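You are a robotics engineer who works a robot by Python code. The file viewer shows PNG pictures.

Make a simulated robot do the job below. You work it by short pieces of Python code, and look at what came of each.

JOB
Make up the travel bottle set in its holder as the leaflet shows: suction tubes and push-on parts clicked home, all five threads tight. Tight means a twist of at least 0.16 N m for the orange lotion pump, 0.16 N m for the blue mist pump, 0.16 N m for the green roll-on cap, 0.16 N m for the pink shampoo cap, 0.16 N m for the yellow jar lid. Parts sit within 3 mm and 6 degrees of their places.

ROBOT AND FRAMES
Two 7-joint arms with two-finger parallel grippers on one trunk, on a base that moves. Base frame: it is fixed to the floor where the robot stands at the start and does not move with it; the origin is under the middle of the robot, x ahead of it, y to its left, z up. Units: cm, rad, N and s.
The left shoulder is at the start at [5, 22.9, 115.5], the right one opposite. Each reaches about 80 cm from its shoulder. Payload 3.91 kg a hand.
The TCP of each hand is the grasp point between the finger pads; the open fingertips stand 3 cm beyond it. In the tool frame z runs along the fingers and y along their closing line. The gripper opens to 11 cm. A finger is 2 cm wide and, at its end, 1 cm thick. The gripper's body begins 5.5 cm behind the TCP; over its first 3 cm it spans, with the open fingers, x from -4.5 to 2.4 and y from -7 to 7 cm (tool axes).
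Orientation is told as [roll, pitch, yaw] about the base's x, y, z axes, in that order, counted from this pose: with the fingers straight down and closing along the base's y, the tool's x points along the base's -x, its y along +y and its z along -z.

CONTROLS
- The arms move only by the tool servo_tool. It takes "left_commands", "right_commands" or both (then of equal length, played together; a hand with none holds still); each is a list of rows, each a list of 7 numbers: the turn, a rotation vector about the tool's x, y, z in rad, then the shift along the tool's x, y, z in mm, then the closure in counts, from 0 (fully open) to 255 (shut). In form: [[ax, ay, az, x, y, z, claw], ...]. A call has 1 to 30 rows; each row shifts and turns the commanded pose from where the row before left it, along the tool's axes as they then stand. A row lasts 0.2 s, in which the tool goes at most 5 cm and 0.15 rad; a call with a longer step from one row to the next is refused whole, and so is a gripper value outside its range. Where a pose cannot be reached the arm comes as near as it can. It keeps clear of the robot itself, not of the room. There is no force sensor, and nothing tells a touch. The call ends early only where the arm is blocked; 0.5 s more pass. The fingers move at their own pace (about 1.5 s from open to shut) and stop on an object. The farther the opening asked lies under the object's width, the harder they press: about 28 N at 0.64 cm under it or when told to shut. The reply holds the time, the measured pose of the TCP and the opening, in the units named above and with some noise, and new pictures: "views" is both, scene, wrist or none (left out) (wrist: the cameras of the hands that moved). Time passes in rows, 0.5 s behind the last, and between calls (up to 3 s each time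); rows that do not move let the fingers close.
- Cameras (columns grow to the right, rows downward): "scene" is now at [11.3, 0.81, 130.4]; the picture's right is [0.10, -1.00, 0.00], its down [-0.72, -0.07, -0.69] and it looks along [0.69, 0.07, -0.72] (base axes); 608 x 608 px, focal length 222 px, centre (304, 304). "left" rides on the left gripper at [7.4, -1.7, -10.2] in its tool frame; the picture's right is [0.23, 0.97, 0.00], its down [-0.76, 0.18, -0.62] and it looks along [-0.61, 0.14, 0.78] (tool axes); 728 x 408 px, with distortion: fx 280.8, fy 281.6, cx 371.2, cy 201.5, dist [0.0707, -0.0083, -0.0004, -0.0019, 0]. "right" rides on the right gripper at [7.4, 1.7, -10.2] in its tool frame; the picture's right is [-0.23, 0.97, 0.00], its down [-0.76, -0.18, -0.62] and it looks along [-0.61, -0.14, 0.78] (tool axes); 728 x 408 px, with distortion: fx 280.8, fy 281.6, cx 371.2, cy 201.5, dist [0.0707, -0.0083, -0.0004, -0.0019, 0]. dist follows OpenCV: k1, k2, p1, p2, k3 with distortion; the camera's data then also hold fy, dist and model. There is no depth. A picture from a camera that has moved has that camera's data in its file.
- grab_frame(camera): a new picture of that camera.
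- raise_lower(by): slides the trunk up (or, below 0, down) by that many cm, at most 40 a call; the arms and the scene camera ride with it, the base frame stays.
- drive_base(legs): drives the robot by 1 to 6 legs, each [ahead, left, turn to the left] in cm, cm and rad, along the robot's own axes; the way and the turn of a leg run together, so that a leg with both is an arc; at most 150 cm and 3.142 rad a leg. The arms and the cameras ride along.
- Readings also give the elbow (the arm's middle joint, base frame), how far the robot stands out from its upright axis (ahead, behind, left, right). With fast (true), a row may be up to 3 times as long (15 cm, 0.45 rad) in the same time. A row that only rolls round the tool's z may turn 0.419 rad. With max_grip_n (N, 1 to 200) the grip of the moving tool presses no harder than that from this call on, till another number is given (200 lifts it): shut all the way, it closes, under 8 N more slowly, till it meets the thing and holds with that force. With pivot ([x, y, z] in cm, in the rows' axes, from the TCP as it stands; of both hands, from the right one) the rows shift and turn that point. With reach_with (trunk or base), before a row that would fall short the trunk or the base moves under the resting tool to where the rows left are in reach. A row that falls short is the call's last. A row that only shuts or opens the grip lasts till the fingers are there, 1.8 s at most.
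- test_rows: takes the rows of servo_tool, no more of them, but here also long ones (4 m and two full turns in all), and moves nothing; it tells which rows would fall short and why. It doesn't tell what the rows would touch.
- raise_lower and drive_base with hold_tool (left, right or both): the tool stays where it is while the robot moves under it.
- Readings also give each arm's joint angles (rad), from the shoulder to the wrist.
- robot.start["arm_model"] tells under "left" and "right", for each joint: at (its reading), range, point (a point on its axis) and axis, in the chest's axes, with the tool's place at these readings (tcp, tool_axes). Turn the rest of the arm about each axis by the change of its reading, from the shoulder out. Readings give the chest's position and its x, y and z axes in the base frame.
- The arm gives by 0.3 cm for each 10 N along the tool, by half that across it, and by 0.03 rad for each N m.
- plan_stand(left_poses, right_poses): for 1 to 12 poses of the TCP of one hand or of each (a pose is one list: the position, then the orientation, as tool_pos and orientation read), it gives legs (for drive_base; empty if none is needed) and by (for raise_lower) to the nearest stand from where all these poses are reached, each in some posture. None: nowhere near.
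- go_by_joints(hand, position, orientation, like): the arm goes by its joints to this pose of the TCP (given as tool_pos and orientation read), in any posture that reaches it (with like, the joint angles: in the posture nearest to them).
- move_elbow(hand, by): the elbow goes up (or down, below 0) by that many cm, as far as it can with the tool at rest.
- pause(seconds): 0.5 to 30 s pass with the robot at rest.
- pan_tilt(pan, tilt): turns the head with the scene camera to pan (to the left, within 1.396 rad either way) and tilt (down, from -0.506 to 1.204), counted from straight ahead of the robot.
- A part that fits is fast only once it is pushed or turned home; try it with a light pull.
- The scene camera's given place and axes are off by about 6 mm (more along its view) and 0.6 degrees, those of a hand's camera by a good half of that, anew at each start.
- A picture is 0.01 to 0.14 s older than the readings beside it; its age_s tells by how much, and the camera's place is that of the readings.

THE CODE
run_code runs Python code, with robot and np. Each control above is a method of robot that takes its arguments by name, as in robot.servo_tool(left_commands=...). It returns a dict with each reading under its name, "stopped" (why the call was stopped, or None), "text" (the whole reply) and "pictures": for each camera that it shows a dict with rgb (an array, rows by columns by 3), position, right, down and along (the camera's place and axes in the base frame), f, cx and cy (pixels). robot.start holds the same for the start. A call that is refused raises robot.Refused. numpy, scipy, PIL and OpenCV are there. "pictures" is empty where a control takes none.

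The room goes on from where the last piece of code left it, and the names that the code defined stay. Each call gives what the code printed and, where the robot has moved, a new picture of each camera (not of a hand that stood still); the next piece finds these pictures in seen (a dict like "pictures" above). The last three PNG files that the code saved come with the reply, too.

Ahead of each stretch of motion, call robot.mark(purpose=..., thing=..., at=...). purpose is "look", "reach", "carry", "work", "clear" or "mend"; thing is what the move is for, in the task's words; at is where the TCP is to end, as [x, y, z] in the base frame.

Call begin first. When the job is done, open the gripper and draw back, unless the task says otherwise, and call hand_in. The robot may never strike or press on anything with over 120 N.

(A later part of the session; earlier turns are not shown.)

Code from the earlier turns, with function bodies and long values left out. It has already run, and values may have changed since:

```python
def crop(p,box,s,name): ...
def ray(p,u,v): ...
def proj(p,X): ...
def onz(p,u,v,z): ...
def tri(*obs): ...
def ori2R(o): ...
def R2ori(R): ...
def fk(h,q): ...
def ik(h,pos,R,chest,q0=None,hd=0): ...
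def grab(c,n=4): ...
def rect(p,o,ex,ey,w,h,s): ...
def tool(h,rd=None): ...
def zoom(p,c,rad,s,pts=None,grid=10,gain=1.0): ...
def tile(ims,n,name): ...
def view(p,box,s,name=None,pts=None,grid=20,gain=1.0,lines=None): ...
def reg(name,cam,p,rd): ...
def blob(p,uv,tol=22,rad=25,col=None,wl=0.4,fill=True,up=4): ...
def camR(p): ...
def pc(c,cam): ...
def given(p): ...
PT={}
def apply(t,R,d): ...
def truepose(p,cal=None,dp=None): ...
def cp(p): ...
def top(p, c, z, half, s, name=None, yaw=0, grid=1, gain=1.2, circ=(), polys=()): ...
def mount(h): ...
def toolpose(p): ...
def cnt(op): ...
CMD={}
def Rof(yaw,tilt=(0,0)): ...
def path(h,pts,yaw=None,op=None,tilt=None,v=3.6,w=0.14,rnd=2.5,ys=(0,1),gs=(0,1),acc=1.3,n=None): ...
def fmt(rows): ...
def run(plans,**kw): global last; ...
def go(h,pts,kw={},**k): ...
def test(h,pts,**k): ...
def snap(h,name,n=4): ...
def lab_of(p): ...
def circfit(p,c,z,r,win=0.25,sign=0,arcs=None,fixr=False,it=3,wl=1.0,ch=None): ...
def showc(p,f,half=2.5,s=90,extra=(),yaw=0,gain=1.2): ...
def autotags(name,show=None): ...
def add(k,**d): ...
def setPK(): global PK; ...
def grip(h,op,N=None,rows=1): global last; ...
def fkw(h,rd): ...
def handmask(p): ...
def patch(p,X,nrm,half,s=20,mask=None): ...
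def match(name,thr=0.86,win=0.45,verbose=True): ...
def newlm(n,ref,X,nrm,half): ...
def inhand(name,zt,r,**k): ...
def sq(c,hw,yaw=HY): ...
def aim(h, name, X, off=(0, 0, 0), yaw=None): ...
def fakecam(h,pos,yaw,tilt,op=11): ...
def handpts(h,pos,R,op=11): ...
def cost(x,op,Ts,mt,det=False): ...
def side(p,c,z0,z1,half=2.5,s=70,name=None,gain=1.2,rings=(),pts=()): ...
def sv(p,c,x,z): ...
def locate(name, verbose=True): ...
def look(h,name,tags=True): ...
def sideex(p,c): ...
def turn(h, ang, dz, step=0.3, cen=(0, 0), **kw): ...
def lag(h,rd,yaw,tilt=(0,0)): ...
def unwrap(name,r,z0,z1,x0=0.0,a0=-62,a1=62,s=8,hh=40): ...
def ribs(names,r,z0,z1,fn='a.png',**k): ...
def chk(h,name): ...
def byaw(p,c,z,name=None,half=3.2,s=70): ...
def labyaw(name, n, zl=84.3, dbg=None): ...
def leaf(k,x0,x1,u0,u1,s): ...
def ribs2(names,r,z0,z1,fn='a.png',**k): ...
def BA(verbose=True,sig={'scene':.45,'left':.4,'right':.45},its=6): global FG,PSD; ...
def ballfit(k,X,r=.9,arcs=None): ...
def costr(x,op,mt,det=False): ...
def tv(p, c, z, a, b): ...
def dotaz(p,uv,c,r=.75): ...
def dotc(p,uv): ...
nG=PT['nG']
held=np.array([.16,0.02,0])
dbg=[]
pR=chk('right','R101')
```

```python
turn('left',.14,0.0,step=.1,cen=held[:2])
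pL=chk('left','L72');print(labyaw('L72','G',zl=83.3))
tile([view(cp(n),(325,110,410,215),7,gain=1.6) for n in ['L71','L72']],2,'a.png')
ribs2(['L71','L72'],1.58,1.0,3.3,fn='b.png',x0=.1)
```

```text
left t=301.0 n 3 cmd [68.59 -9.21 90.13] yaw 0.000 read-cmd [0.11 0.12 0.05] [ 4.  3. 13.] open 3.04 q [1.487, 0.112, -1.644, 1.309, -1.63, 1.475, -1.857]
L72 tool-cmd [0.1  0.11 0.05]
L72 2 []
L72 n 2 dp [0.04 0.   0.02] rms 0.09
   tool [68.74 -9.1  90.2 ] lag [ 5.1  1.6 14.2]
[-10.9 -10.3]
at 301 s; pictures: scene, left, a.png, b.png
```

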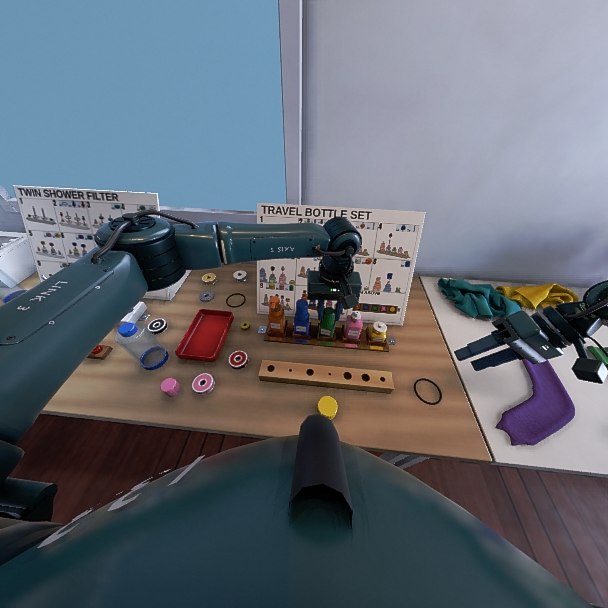

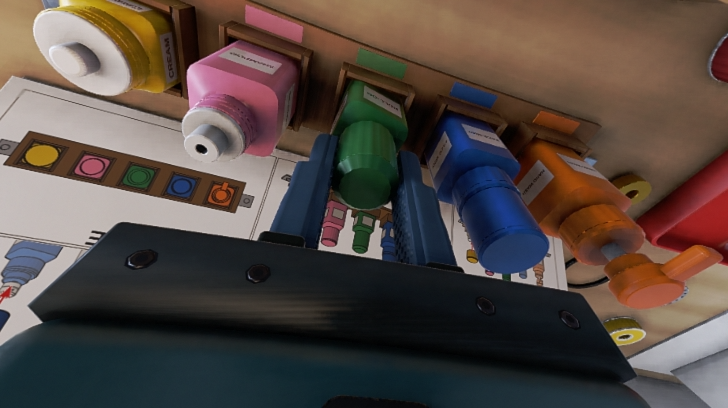

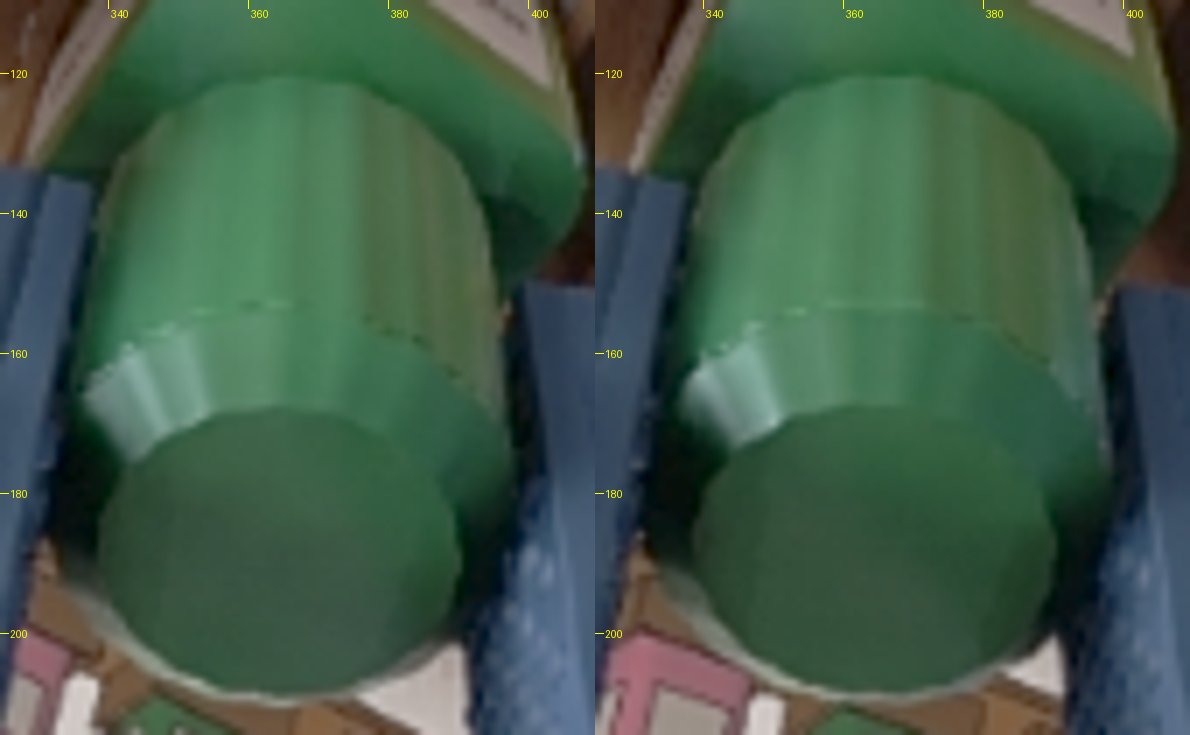

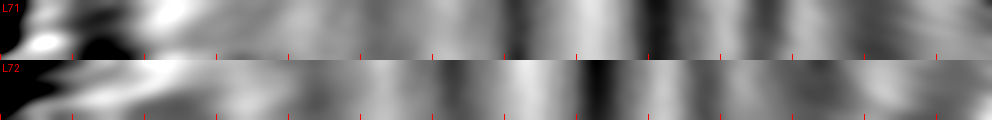

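```python
turn('left',-.2,0.0,step=.1,cen=held[:2])
pL=look('left','L73');dbg=[];print(labyaw('L73','G',zl=83.3,dbg=dbg),labyaw('L73','P',zl=84.3,dbg=dbg),labyaw('L73','B',zl=84.3,dbg=dbg))
tile(dbg,3,'a.png')
```

```text
left t=301.8 n 3 cmd [68.59 -9.18 90.13] yaw 0.200 read-cmd [0.08 0.08 0.04] [ 2.  2. -3.] open 3.03 q [1.484, 0.113, -1.641, 1.311, -1.632, 1.475, -1.672]
L73 tool-cmd [0.12 0.07 0.05]
L73 [('tagG', [0.3, 0.5]), ('tagB', [0.1, 0.1])]
L73 2 []
L73 n 4 dp [-0.02 -0.03  0.01] rms 0.13
[-0.1  0.1] [ 0.4 -0.3] [0.9 8. ]
at 302 s; pictures: scene, left, a.png
```

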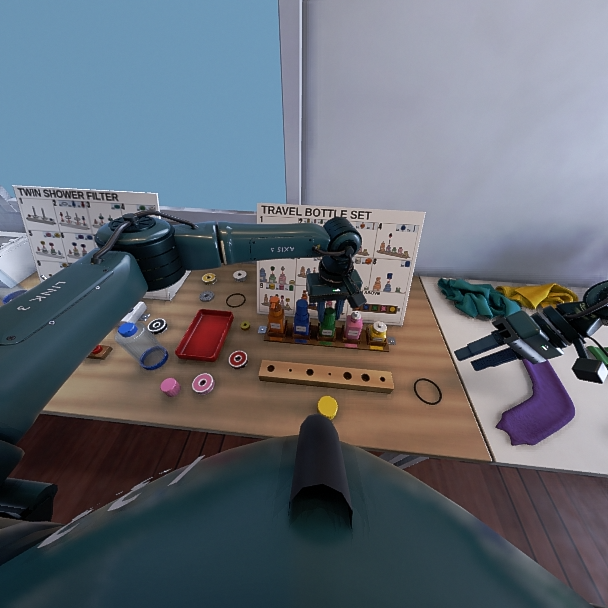

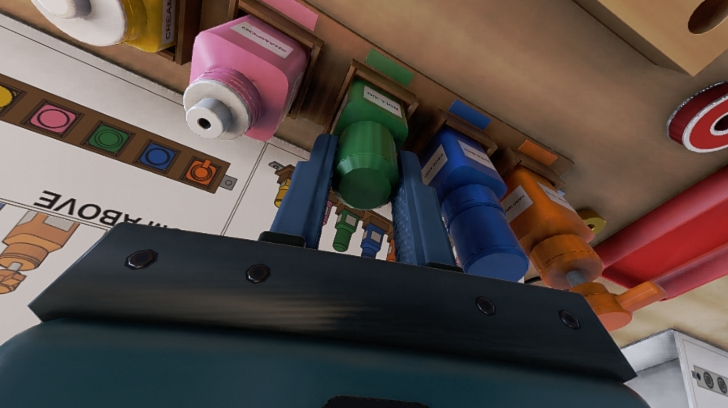

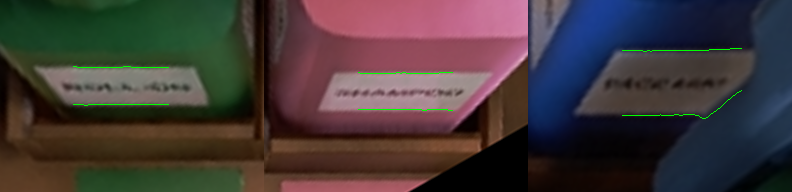

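```python
c0=CMD['left']['p'].copy()
robot.mark(purpose='clear',thing='green roll-on cap',at=[float(c0[0]),float(c0[1]),96.5])
grip('left',4.6)
pts=[[c0[0],c0[1],97.5],[58,2,97.5],[51.96,25.63,94],[51.96,25.63,87.6]]
robot.mark(purpose='reach',thing='pink shampoo cap',at=[51.96,25.63,83.9])
go('left',pts,yaw=.82,ys=(.15,.8))
pL=look('left','L74',tags=False);pR=chk('right','R102')
f=circfit(pL,PT['capP'],83.1,1.5,win=.3);print(f['c'],f['r'],f['inl'])
tile([showc(pL,f,half=3,s=90),side(pL,f['c'],77,86,half=2.5,s=60),side(pR,nG,80,93,half=3,s=42,gain=1.2)],3,'a.png')
```

```text
left grip t=302.3 open 4.59 read-cmd [0.08 0.05 0.05] None
left t=306.2 n 17 cmd [51.96 25.63 87.6 ] yaw 0.820 read-cmd [-0.27  0.37  0.1 ] [ 1. -4. -2.] open 4.59 q [1.356, 1.461, -1.689, 2.367, -1.833, 1.358, -1.319]
L74 tool-cmd [-0.22  0.35  0.07]
L74 0 []
L74 n 0 dp [0. 0. 0.] rms 0.00
R102 tool-cmd [-0.32  0.05  0.53]
R102 14 []
R102 n 14 dp [-0.01  0.04  0.04] rms 0.07
   tool [ 56.66 -38.41  91.56] lag [597.7  -4.5 -10.2]
[52.06 25.83 83.1 ] 1.4485724331584982 0.6777777777777778
at 306 s; pictures: scene, left, a.png
```

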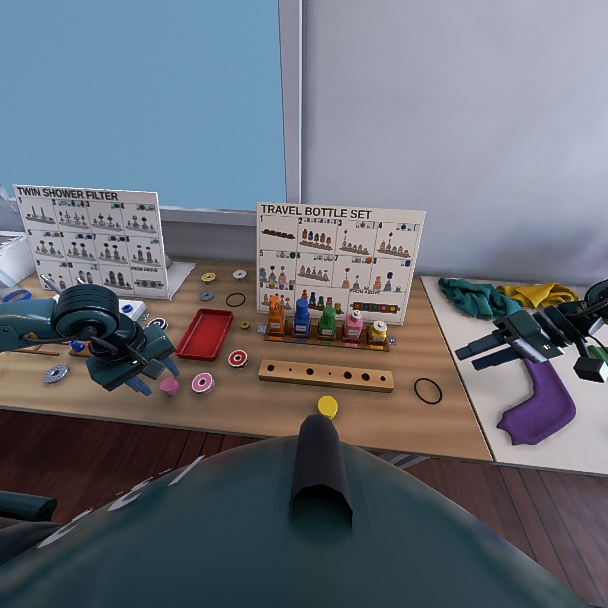

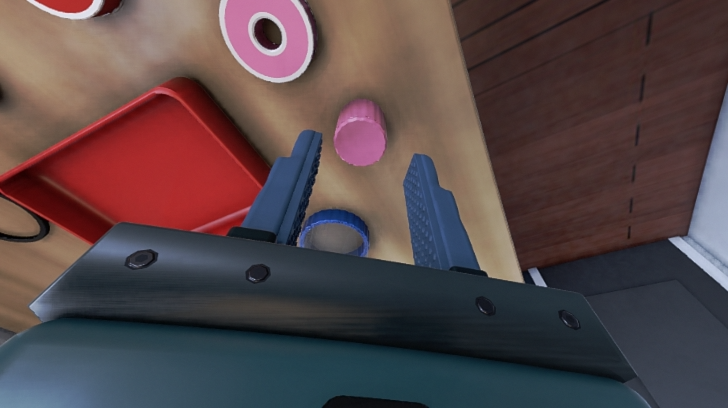

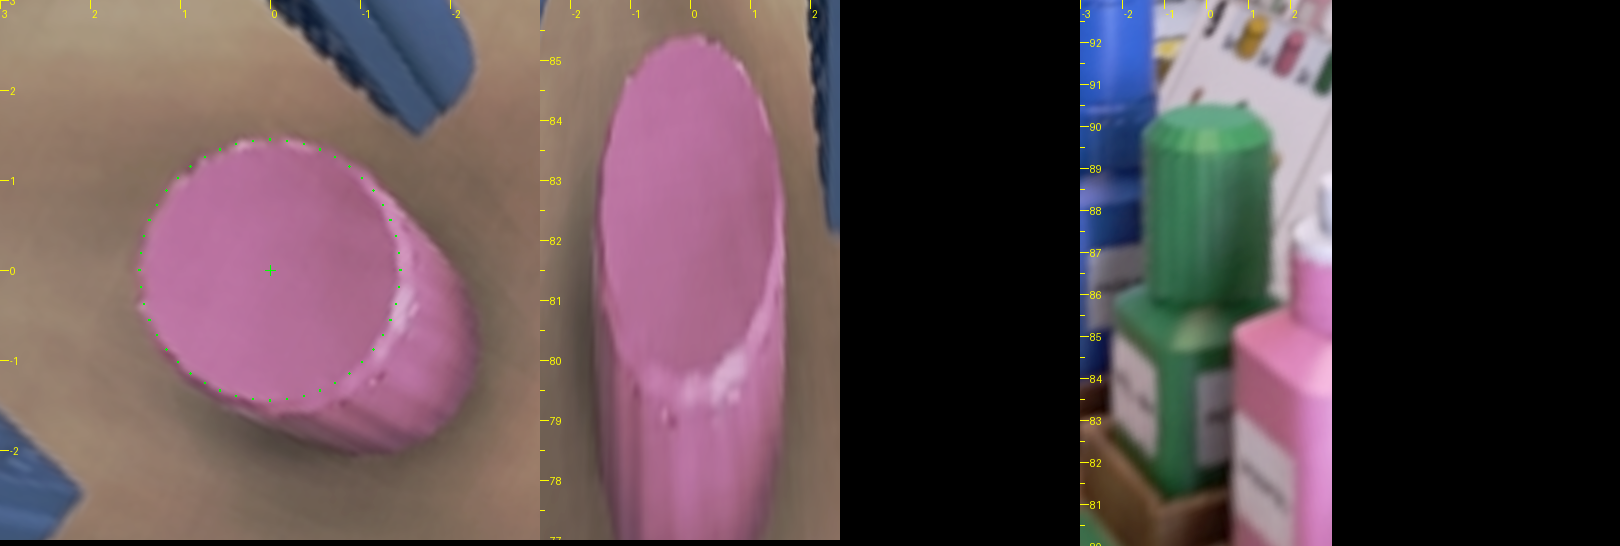

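```python
fb=circfit(pL,f['c'],80.15,1.57,win=.25,arcs=[(195,280)],fixr=True);print(fb['c'],fb['inl'])
X=np.r_[(fb['c'][:2]*.3+f['c'][:2]*.7),83.95]
tg=aim('left','L74',X);print(X,tg)
tg[:2]=(tg[:2]*.6+X[:2]*.4);tg[2]=83.9
go('left',[tg],v=1.5,acc=.8)
pL=chk('left','L75');t,R=toolpose('L75')
fi=inhand('L75',t[2]-83.1,1.45,win=.25);print(fi['c'],fi['r'],fi['inl'],fi['tool'])
fb=circfit(pL,fi['c'],80.15,1.57,win=.25,arcs=[(200,275)],fixr=True);print(fb['c'],fb['inl'],R.T@(fb['c']-t))
tile([showc(pL,fi,half=3,s=90)],1,'a.png')
```

```text
[52.05 25.85 80.15] 1.0
[52.05 25.83 83.95] [52.27 25.48 83.88]
left t=307.5 n 4 cmd [52.18 25.62 83.9 ] yaw 0.820 read-cmd [ 0.08  0.22 -0.02] [ 2. -4. -2.] open 4.59 q [1.276, 1.401, -1.756, 2.299, -1.941, 1.257, -1.293]
L75 tool-cmd [ 0.04  0.19 -0.04]
L75 0 []
L75 n 0 dp [0. 0. 0.] rms 0.00
   tool [52.23 25.81 83.86] lag [ 1.9 -2.6 -1.3]
[52.11 25.77 83.1 ] 1.4294681750148874 0.8555555555555555 [0.12 0.06 0.76]
[52.12 25.8  80.15] 1.0 [0.09 0.07 3.71]
at 307 s; pictures: scene, left, a.png
```

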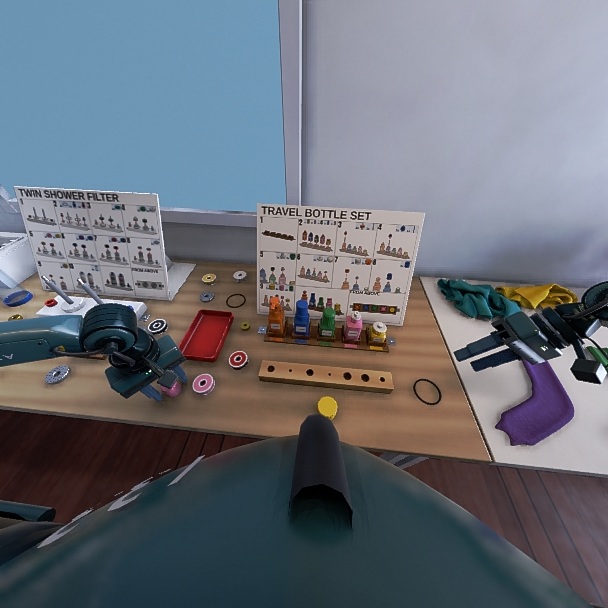

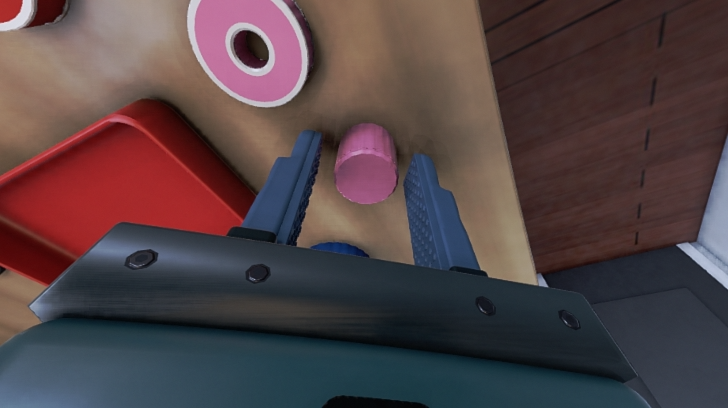

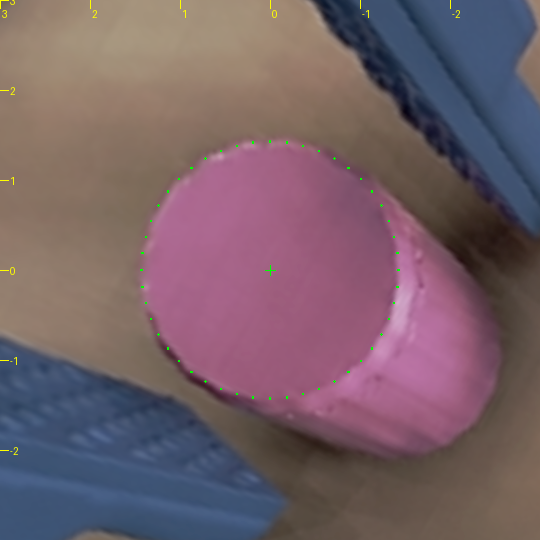

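```python
grip('left',0,N=25)
pL=chk('left','L76');t,R=toolpose('L76')
fi=inhand('L76',t[2]-83.1,1.43,win=.2);print(fi['c'],fi['r'],fi['inl'],fi['tool'])
zb=t[2]-80.15;held=np.array([fi['tool'][0]*.9,0.02,0]);nP=PT['nP']
tg=np.r_[nP[:2],94.75]-Rof(4.7)@held+np.array([-.04,-.04,0])
pts=[[52.18,25.62,94.5],[57,-2,97],[tg[0],tg[1],97.5],tg]
rows=path('left',pts,yaw=4.7,ys=(.13,.97))[0];print(len(rows))
tr=robot.test_rows(left_commands=fmt(rows[:30]))['text'];print(tr)
print(ik('left',np.r_[nP[:2],91.5],Rof(4.7),(20.65,-3.28,115.3),hd=-.0675,q0=np.array([1.5,.1,-1.55,1.3,-1.6,1.55,2.8])))
print(ik('left',np.r_[nP[:2],91.5],Rof(-1.),(20.65,-3.28,115.3),hd=-.0675,q0=np.array([1.5,.1,-1.55,1.3,-1.6,1.55,-2.8])))
```

```text
left grip t=308.4 open 3.0 read-cmd [ 0.1   0.18 -0.04] None
L76 tool-cmd [ 0.06  0.15 -0.05]
L76 0 []
L76 n 0 dp [0. 0. 0.] rms 0.00
   tool [52.24 25.78 83.85] lag [ 1.9 -2.6 -1.3]
[52.18 25.7  83.1 ] 1.4268088908221104 0.8 [ 0.1  -0.01  0.75]
35
every row is in reach
(array([ 1.47, -0.09, -1.59,  1.11, -1.65,  1.52,  2.83]), np.float64(6.269558408772252e-05))
(array([ 1.48, -0.09, -1.59,  1.11, -1.65,  1.51, -2.87]), np.float64(7.387158774785228e-05))
at 308 s; pictures: scene, left
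```

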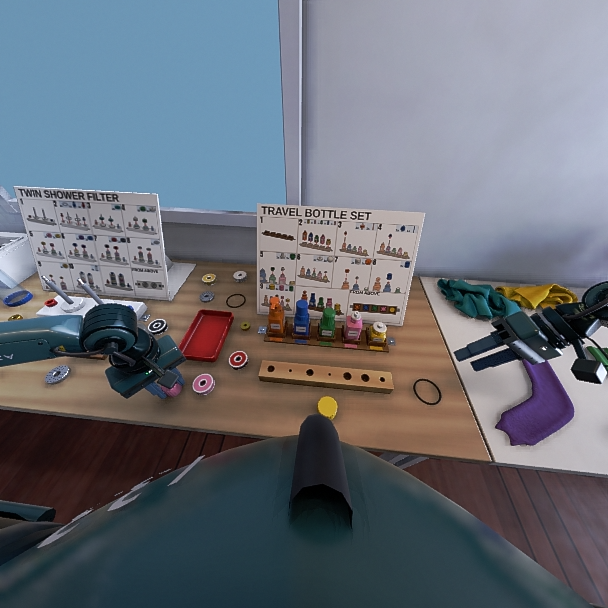

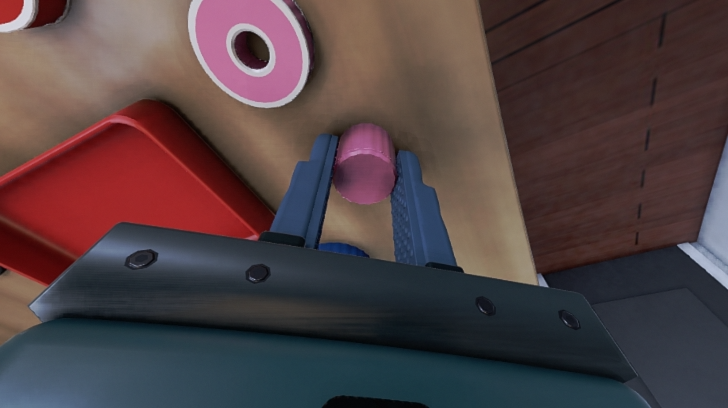

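```python
Y0=3.4
tg=np.r_[nP[:2],94.75]-Rof(Y0)@held+np.array([-.04,-.06,0])
pts=[[52.18,25.62,94.5],[57,-2,97],[tg[0],tg[1],97.5],tg]
robot.mark(purpose='carry',thing='pink shampoo cap',at=[float(tg[0]),float(tg[1]),92.2])
go('left',pts,yaw=Y0,ys=(.12,.95))
pL=look('left','L77');pR=chk('right','R103');t,R=toolpose('L77');bc=t+R@np.r_[held[:2],zb];print(t,bc)
tile([side(pL,bc,83.5,93.5,half=2.5,s=75,rings=[(1.55,bc[2],bc),(1.2,89.2,bc)]),side(pR,nP,85.5,94.5,half=2.5,s=85,gain=1.0,rings=[(1.55,bc[2],bc)])],2,'a.png')
```

```text
left t=313.9 n 25 cmd [ 67.96 -15.7   94.75] yaw 3.400 read-cmd [-0.02  0.27  0.06] [ 1.  2. -1.] open 2.99 q [1.564, -0.086, -1.604, 1.126, -1.562, 1.539, 1.536]
L77 tool-cmd [-0.04  0.21  0.03]
L77 []
L77 5 []
L77 n 5 dp [ 0.08 -0.07 -0.02] rms 0.25
R103 tool-cmd [-0.32  0.05  0.52]
R103 0 []
R103 n 0 dp [0. 0. 0.] rms 0.00
   tool [ 56.68 -38.45  91.52] lag [597.1  -4.7 -10.4]
[ 68.01 -15.56  94.75] [ 68.1  -15.55  91.06]
at 314 s; pictures: scene, left, a.png
```

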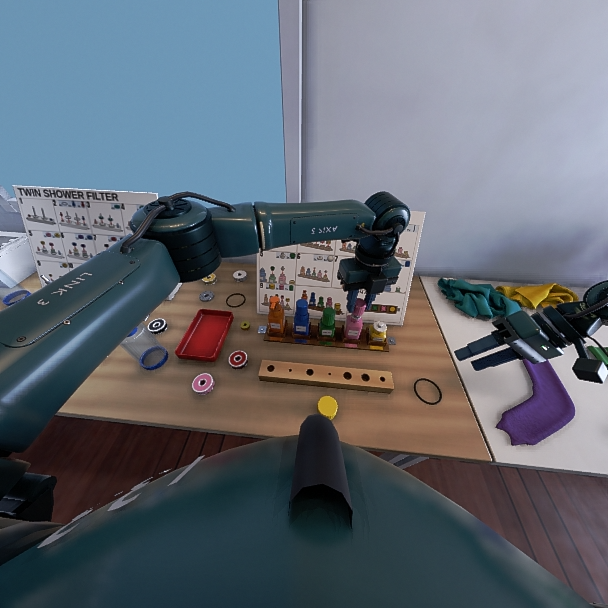

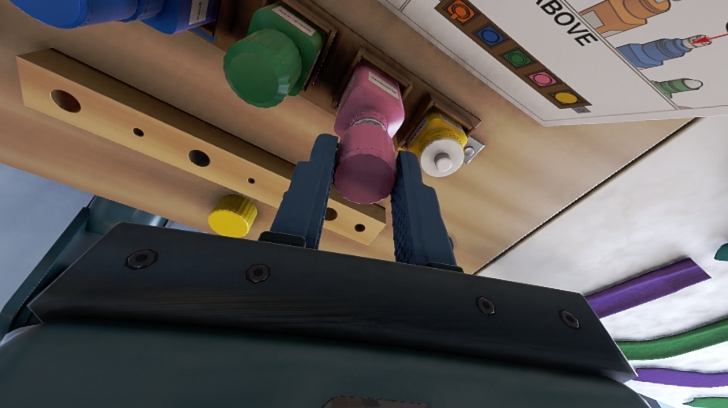

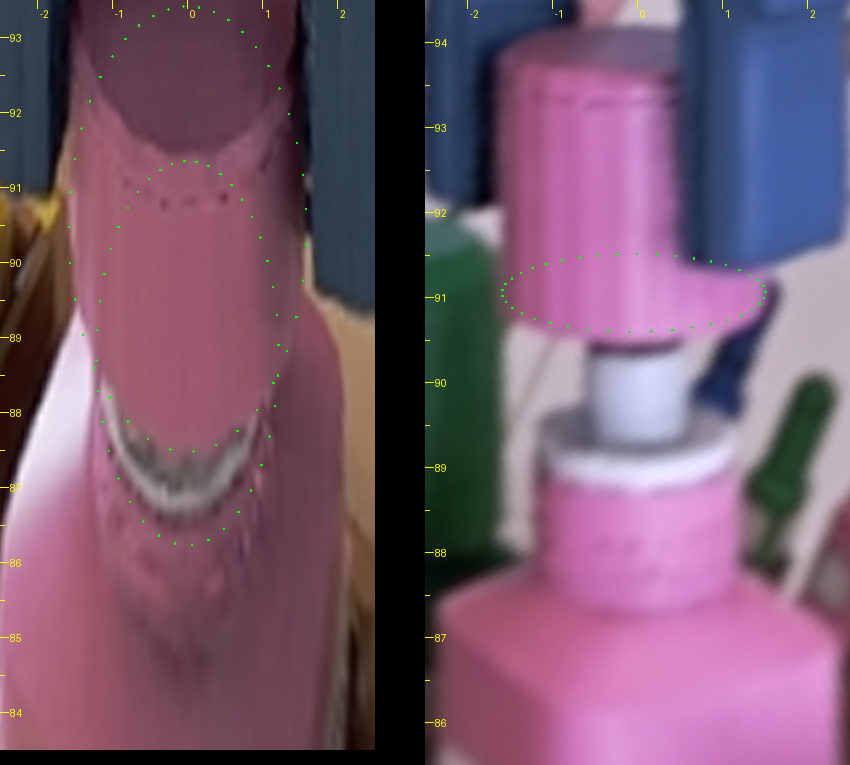

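```python
eR=sideex(pR,nP);eL=sideex(pL,nP);d=np.linalg.solve(np.array([eR[:2],eL[:2]]),[.09,-.06]);print(eR,eL,d)
pb=CMD['left']['p'].copy();pb[:2]+=d*.7
go('left',[[pb[0],pb[1],93.35]],v=.6,acc=.5)
pL=chk('left','L78');pR=chk('right','R104');t,R=toolpose('L78');bc=t+R@np.r_[held[:2],zb];print(t,bc)
tile([side(pL,bc,83.5,93.5,half=2.5,s=75,rings=[(1.55,bc[2],bc),(1.2,89.2,bc)]),side(pR,nP,85.5,94.5,half=2.5,s=85,gain=1.0,rings=[(1.55,bc[2],bc)])],2,'a.png')
```

```text
[ 0.82 -0.57  0.  ] [-0.43  0.9   0.  ] [ 0.09 -0.02]
left t=314.8 n 3 cmd [ 68.03 -15.71  93.35] yaw 3.400 read-cmd [0.2  0.16 0.2 ] [ 1.  2. -1.] open 2.99 q [1.543, -0.094, -1.618, 1.107, -1.574, 1.52, 1.525]
L78 tool-cmd [0.11 0.16 0.09]
L78 4 []
L78 n 4 dp [ 0.05 -0.05  0.01] rms 0.19
   tool [ 68.2  -15.61  93.45] lag [ 1.   1.9 -2.5]
R104 tool-cmd [-0.32  0.05  0.52]
R104 1 []
R104 n 1 dp [-0.    0.01  0.04] rms 0.09
   tool [ 56.68 -38.44  91.56] lag [596.7  -2.8  -9.8]
[ 68.2  -15.61  93.45] [ 68.29 -15.61  89.75]
at 315 s; pictures: scene, left, a.png
```

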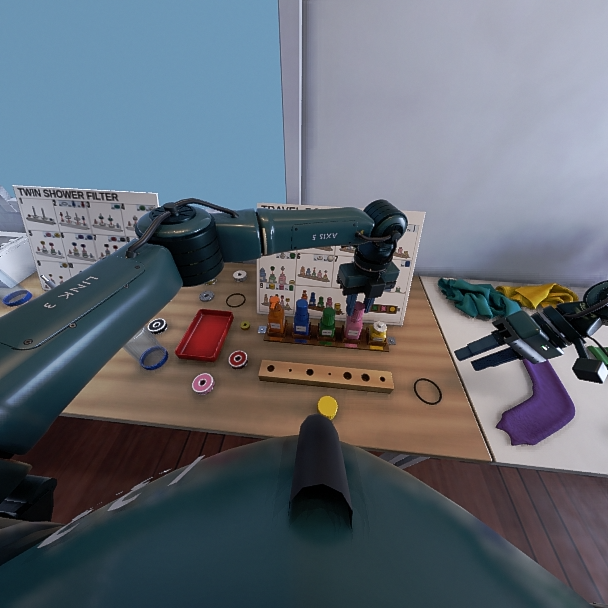

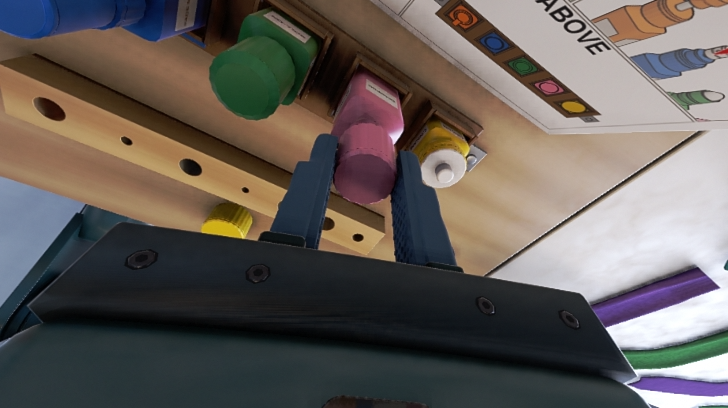

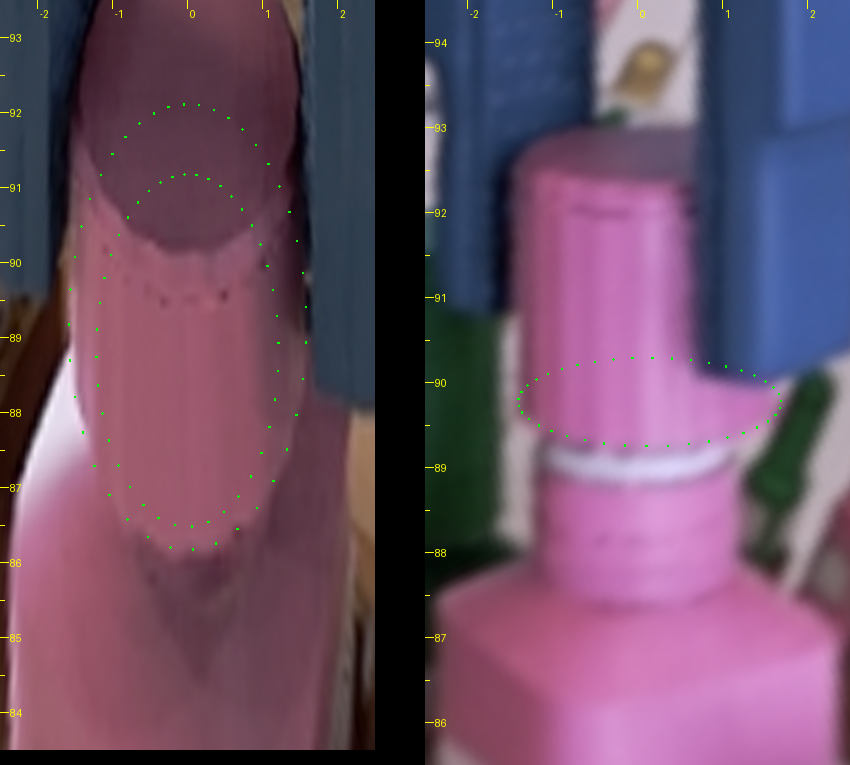

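```python
pb[:2]+=[-.08,0.0]
go('left',[[pb[0],pb[1],93.0],[pb[0],pb[1],91.9]],v=.35,acc=.35,rnd=.1)
pL=chk('left','L79');pR=chk('right','R105');t,R=toolpose('L79');bc=t+R@np.r_[held[:2],zb];print(t,bc)
tile([side(pL,bc,82.5,92.5,half=2.5,s=75),side(pR,nP,85.5,94.5,half=2.5,s=85,gain=1.0,rings=[(1.55,bc[2],bc)])],2,'a.png')
```

```text
left t=316.1 n 5 cmd [ 67.95 -15.71  91.9 ] yaw 3.400 read-cmd [ 0.15 -0.08  0.62] [ 1.  3. -1.] open 2.99 q [1.522, -0.099, -1.63, 1.098, -1.585, 1.503, 1.524]
L79 tool-cmd [ 0.05 -0.11  0.53]
L79 4 []
L79 n 4 dp [ 0.06  0.07 -0.07] rms 0.22
   tool [ 68.06 -15.75  92.35] lag [ 1.4  4.9 -0.6]
R105 tool-cmd [-0.37  0.06  0.56]
R105 1 []
R105 n 1 dp [0.   0.01 0.05] rms 0.10
   tool [ 56.64 -38.43  91.62] lag [597.1  -4.7 -10.4]
[ 68.06 -15.75  92.35] [ 68.14 -15.75  88.66]
at 316 s; pictures: scene, left, a.png
```

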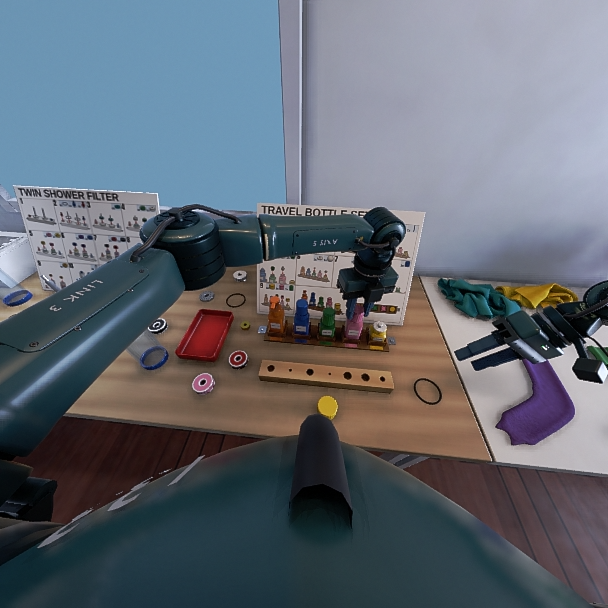

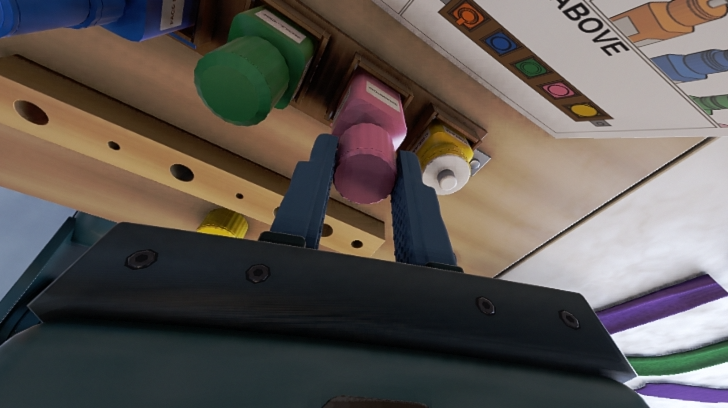

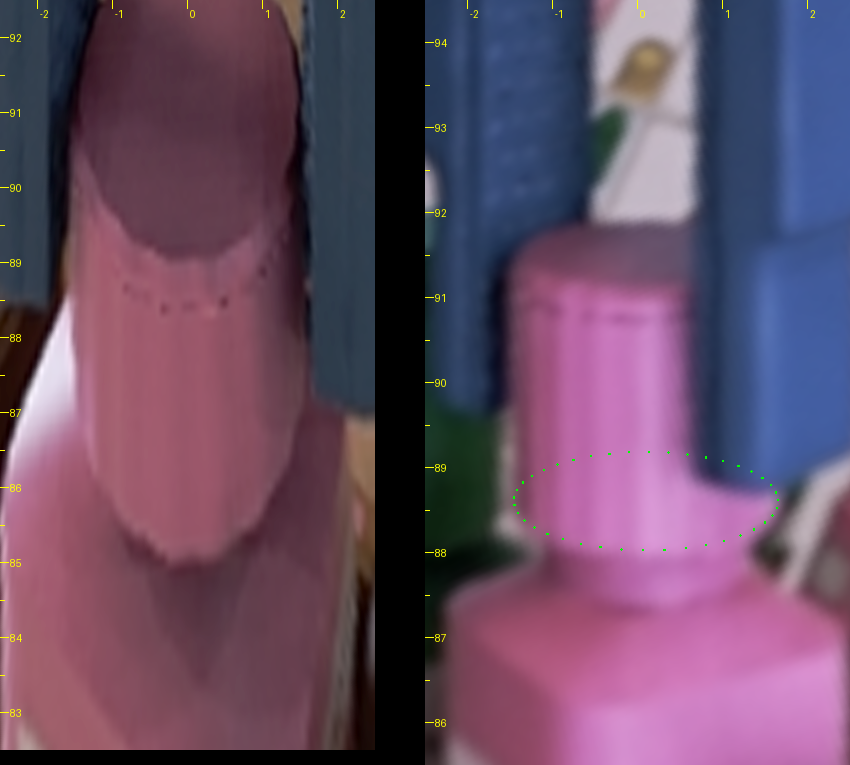

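```python
robot.mark(purpose='work',thing='pink shampoo cap',at=[float(pb[0]),float(pb[1]),91.7])
turn('left',4.38,0.0,cen=held[:2])
pL=look('left','L80');pR=chk('right','R106');t,R=toolpose('L80');bc=t+R@np.r_[held[:2],zb];print(t,bc)
dbg=[];print(labyaw('L80','P',zl=84.3,dbg=dbg))
tile([side(pL,bc,82.5,92.5,half=2.5,s=75),side(pR,nP,85.5,94.5,half=2.5,s=85,gain=1.0,rings=[(1.55,bc[2],bc)])]+dbg,3,'a.png')
```

```text
left t=319.6 n 16 cmd [ 68.08 -15.8   91.9 ] yaw -0.980 read-cmd [0.14 0.08 0.22] [-1. -3.  3.] open 2.99 q [1.531, -0.099, -1.649, 1.101, -1.576, 1.485, -2.85]
L80 tool-cmd [0.04 0.02 0.24]
L80 [('tagY', [-0.4, -0.1])]
L80 5 ['oringR']
L80 n 6 dp [0.01 0.03 0.03] rms 0.13
R106 tool-cmd [-0.35  0.05  0.54]
R106 2 []
R106 n 2 dp [-0.02  0.02  0.04] rms 0.07
   tool [ 56.63 -38.42  91.58] lag [596.7  -2.8  -9.8]
[ 68.14 -15.74  92.16] [ 68.11 -15.65  88.47]
[-3.6 -1. ]
at 320 s; pictures: scene, left, a.png
```

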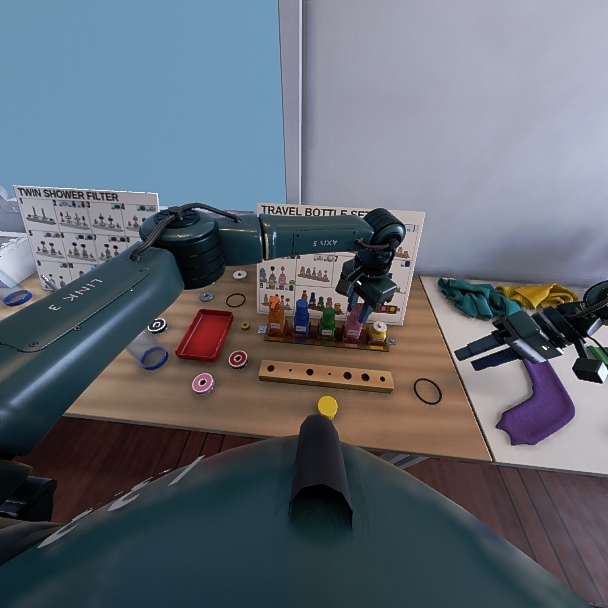

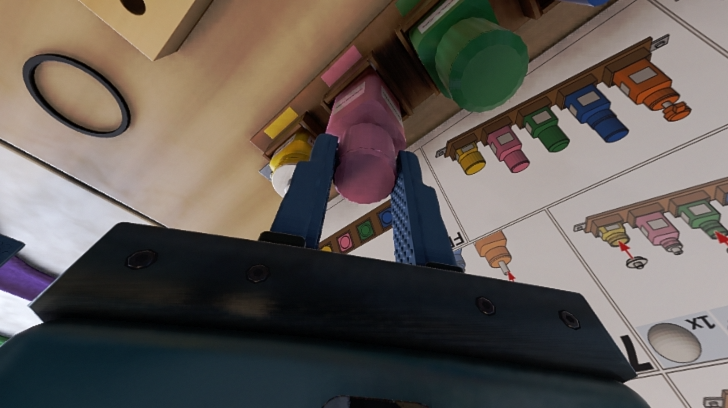

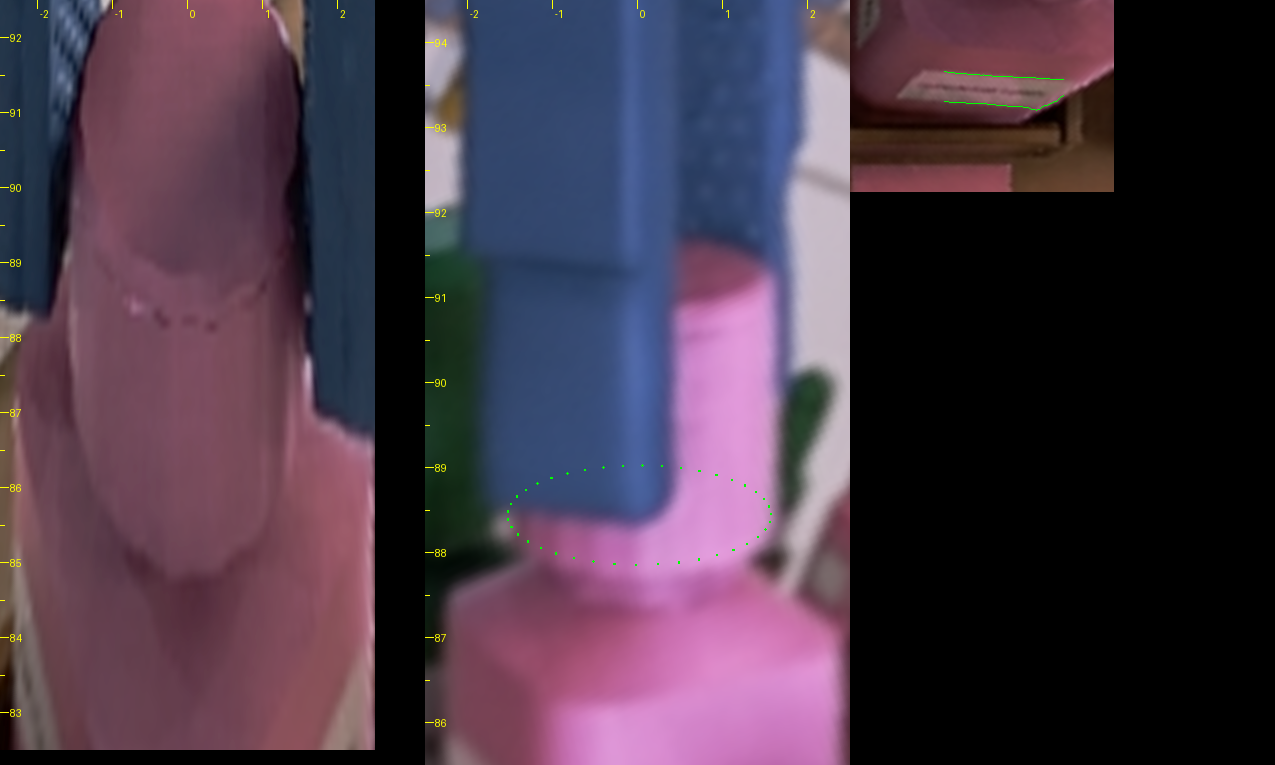

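```python
grip('left',4.1)
turn('left',-5.68,0.0,step=.41,cen=held[:2])
grip('left',0,N=25)
pL=chk('left','L81')
turn('left',5.68,0.26,cen=held[:2])
pL=chk('left','L82');pR=chk('right','R107');print(labyaw('L82','P',zl=84.3))
tile([view(cp(n),(325,110,410,215),6,gain=1.3) for n in ['L81','L82']]+[side(pR,nP,85.5,93,half=2.5,s=85,gain=1.0)],3,'a.png')
```

```text
left grip t=320.1 open 4.1 read-cmd [0.1  0.04 0.28] None
left t=323.5 n 15 cmd [ 68.02 -15.8   91.9 ] yaw 4.700 read-cmd [-0.01  0.12  0.15] [ 4. -4.  4.] open 4.1 q [1.522, -0.098, -1.644, 1.105, -1.587, 1.491, 2.834]
left grip t=324.4 open 2.97 read-cmd [-0.02  0.11  0.14] None
L81 tool-cmd [-0.01  0.14  0.04]
L81 0 []
L81 n 0 dp [0. 0. 0.] rms 0.00
   tool [ 68.02 -15.66  91.94] lag [ 4.1 -2.5 -4.4]
left t=328.9 n 20 cmd [ 68.08 -15.8   91.64] yaw -0.980 read-cmd [0.01 0.06 0.23] [-1.  0. -1.] open 2.97 q [1.525, -0.099, -1.656, 1.1, -1.574, 1.478, -2.855]
L82 tool-cmd [0.04 0.01 0.19]
L82 5 ['oringR']
L82 n 5 dp [ 0.03  0.04 -0.05] rms 0.12
   tool [ 68.16 -15.74  91.79] lag [-0.4  0.7 -1.8]
R107 tool-cmd [-0.33  0.05  0.53]
R107 2 []
R107 n 2 dp [-0.02  0.02  0.03] rms 0.06
   tool [ 56.65 -38.42  91.56] lag [597.1  -4.7 -10.4]
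[-9.3 -4.4]
at 329 s; pictures: scene, left, a.png
```

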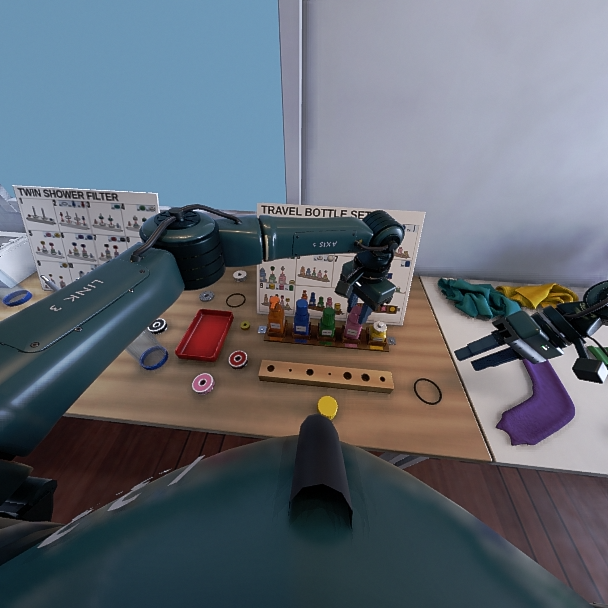

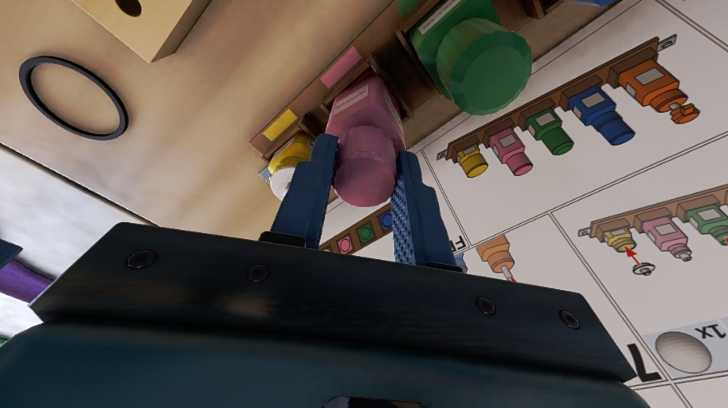

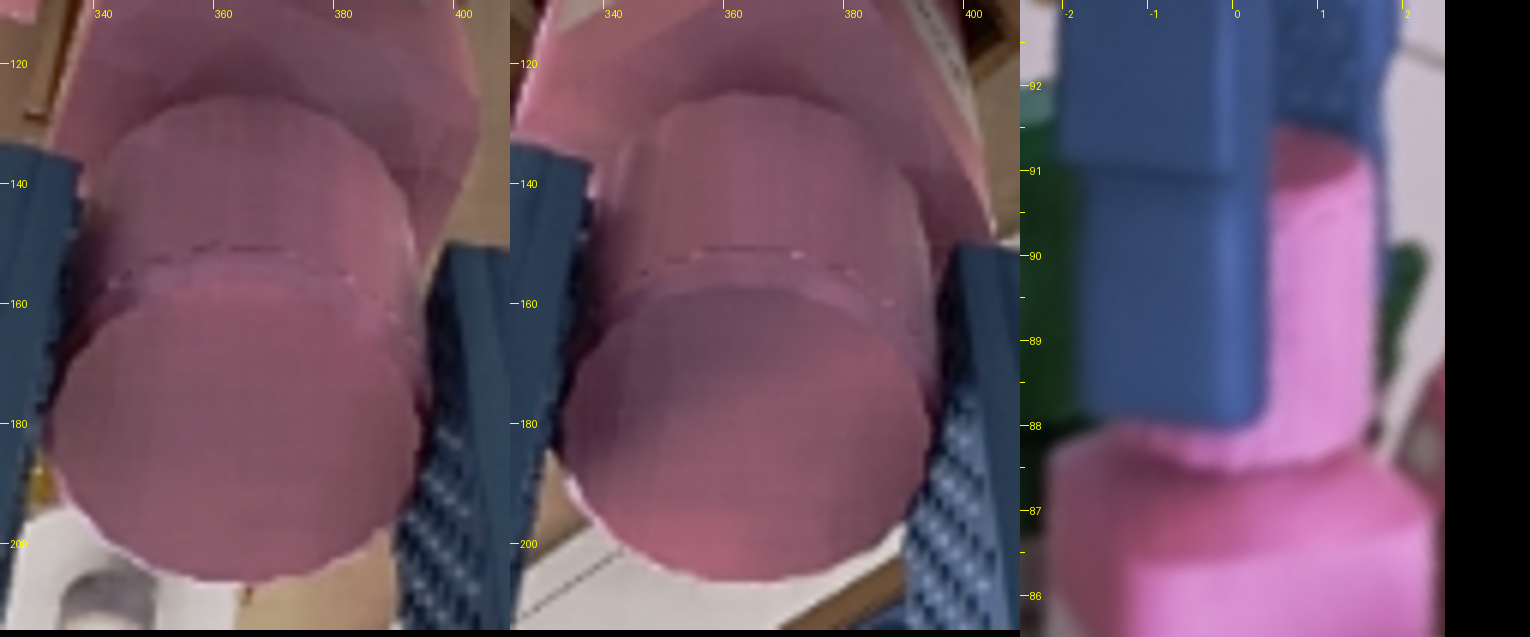

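```python
grip('left',4.1)
turn('left',-4.08,0.0,step=.41,cen=held[:2])
grip('left',0,N=25)
turn('left',2.95,0.1,cen=held[:2])
pL=chk('left','L83');print(labyaw('L83','P',zl=84.3))
turn('left',.14,0.0,step=.1,cen=held[:2])
pL=chk('left','L84');print(labyaw('L84','P',zl=84.3))
tile([view(cp(n),(325,110,410,215),7,gain=1.2) for n in ['L83','L84']],2,'a.png')
ribs2(['L83','L84'],1.55,1.2,3.2,fn='b.png',x0=.05)
```

```text
left grip t=329.4 open 4.1 read-cmd [0.01 0.05 0.23] None
left t=332.0 n 11 cmd [ 67.95 -15.68  91.64] yaw 3.100 read-cmd [0.17 0.09 0.11] [ 2. -2.  4.] open 4.1 q [1.525, -0.094, -1.656, 1.107, -1.576, 1.48, 1.234]
left grip t=332.9 open 3.01 read-cmd [0.16 0.06 0.1 ] None
left t=335.6 n 11 cmd [ 68.14 -15.71  91.54] yaw 0.150 read-cmd [ 0.27 -0.01  0.07] [-1. -3.  9.] open 3.02 q [1.527, -0.099, -1.66, 1.094, -1.574, 1.475, -1.719]
L83 tool-cmd [0.22 0.04 0.11]
L83 3 []
L83 n 3 dp [0.03 0.06 0.04] rms 0.10
   tool [ 68.39 -15.6   91.69] lag [ 0.7 -3.4 10. ]
[-10.5  -9.4]
left t=336.5 n 3 cmd [ 68.14 -15.73  91.54] yaw 0.010 read-cmd [0.23 0.12 0.3 ] [ 1. -5. 10.] open 3.02 q [1.527, -0.099, -1.66, 1.094, -1.574, 1.475, -1.859]
L84 tool-cmd [0.21 0.08 0.2 ]
L84 7 ['tabR']
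L84 n 7 dp [-0.02 -0.02 -0.03] rms 0.16
   tool [ 68.32 -15.67  91.7 ] lag [ 0.7 -3.4 10. ]
[-10.2  -9.4]
at 337 s; pictures: scene, left, a.png, b.png
```

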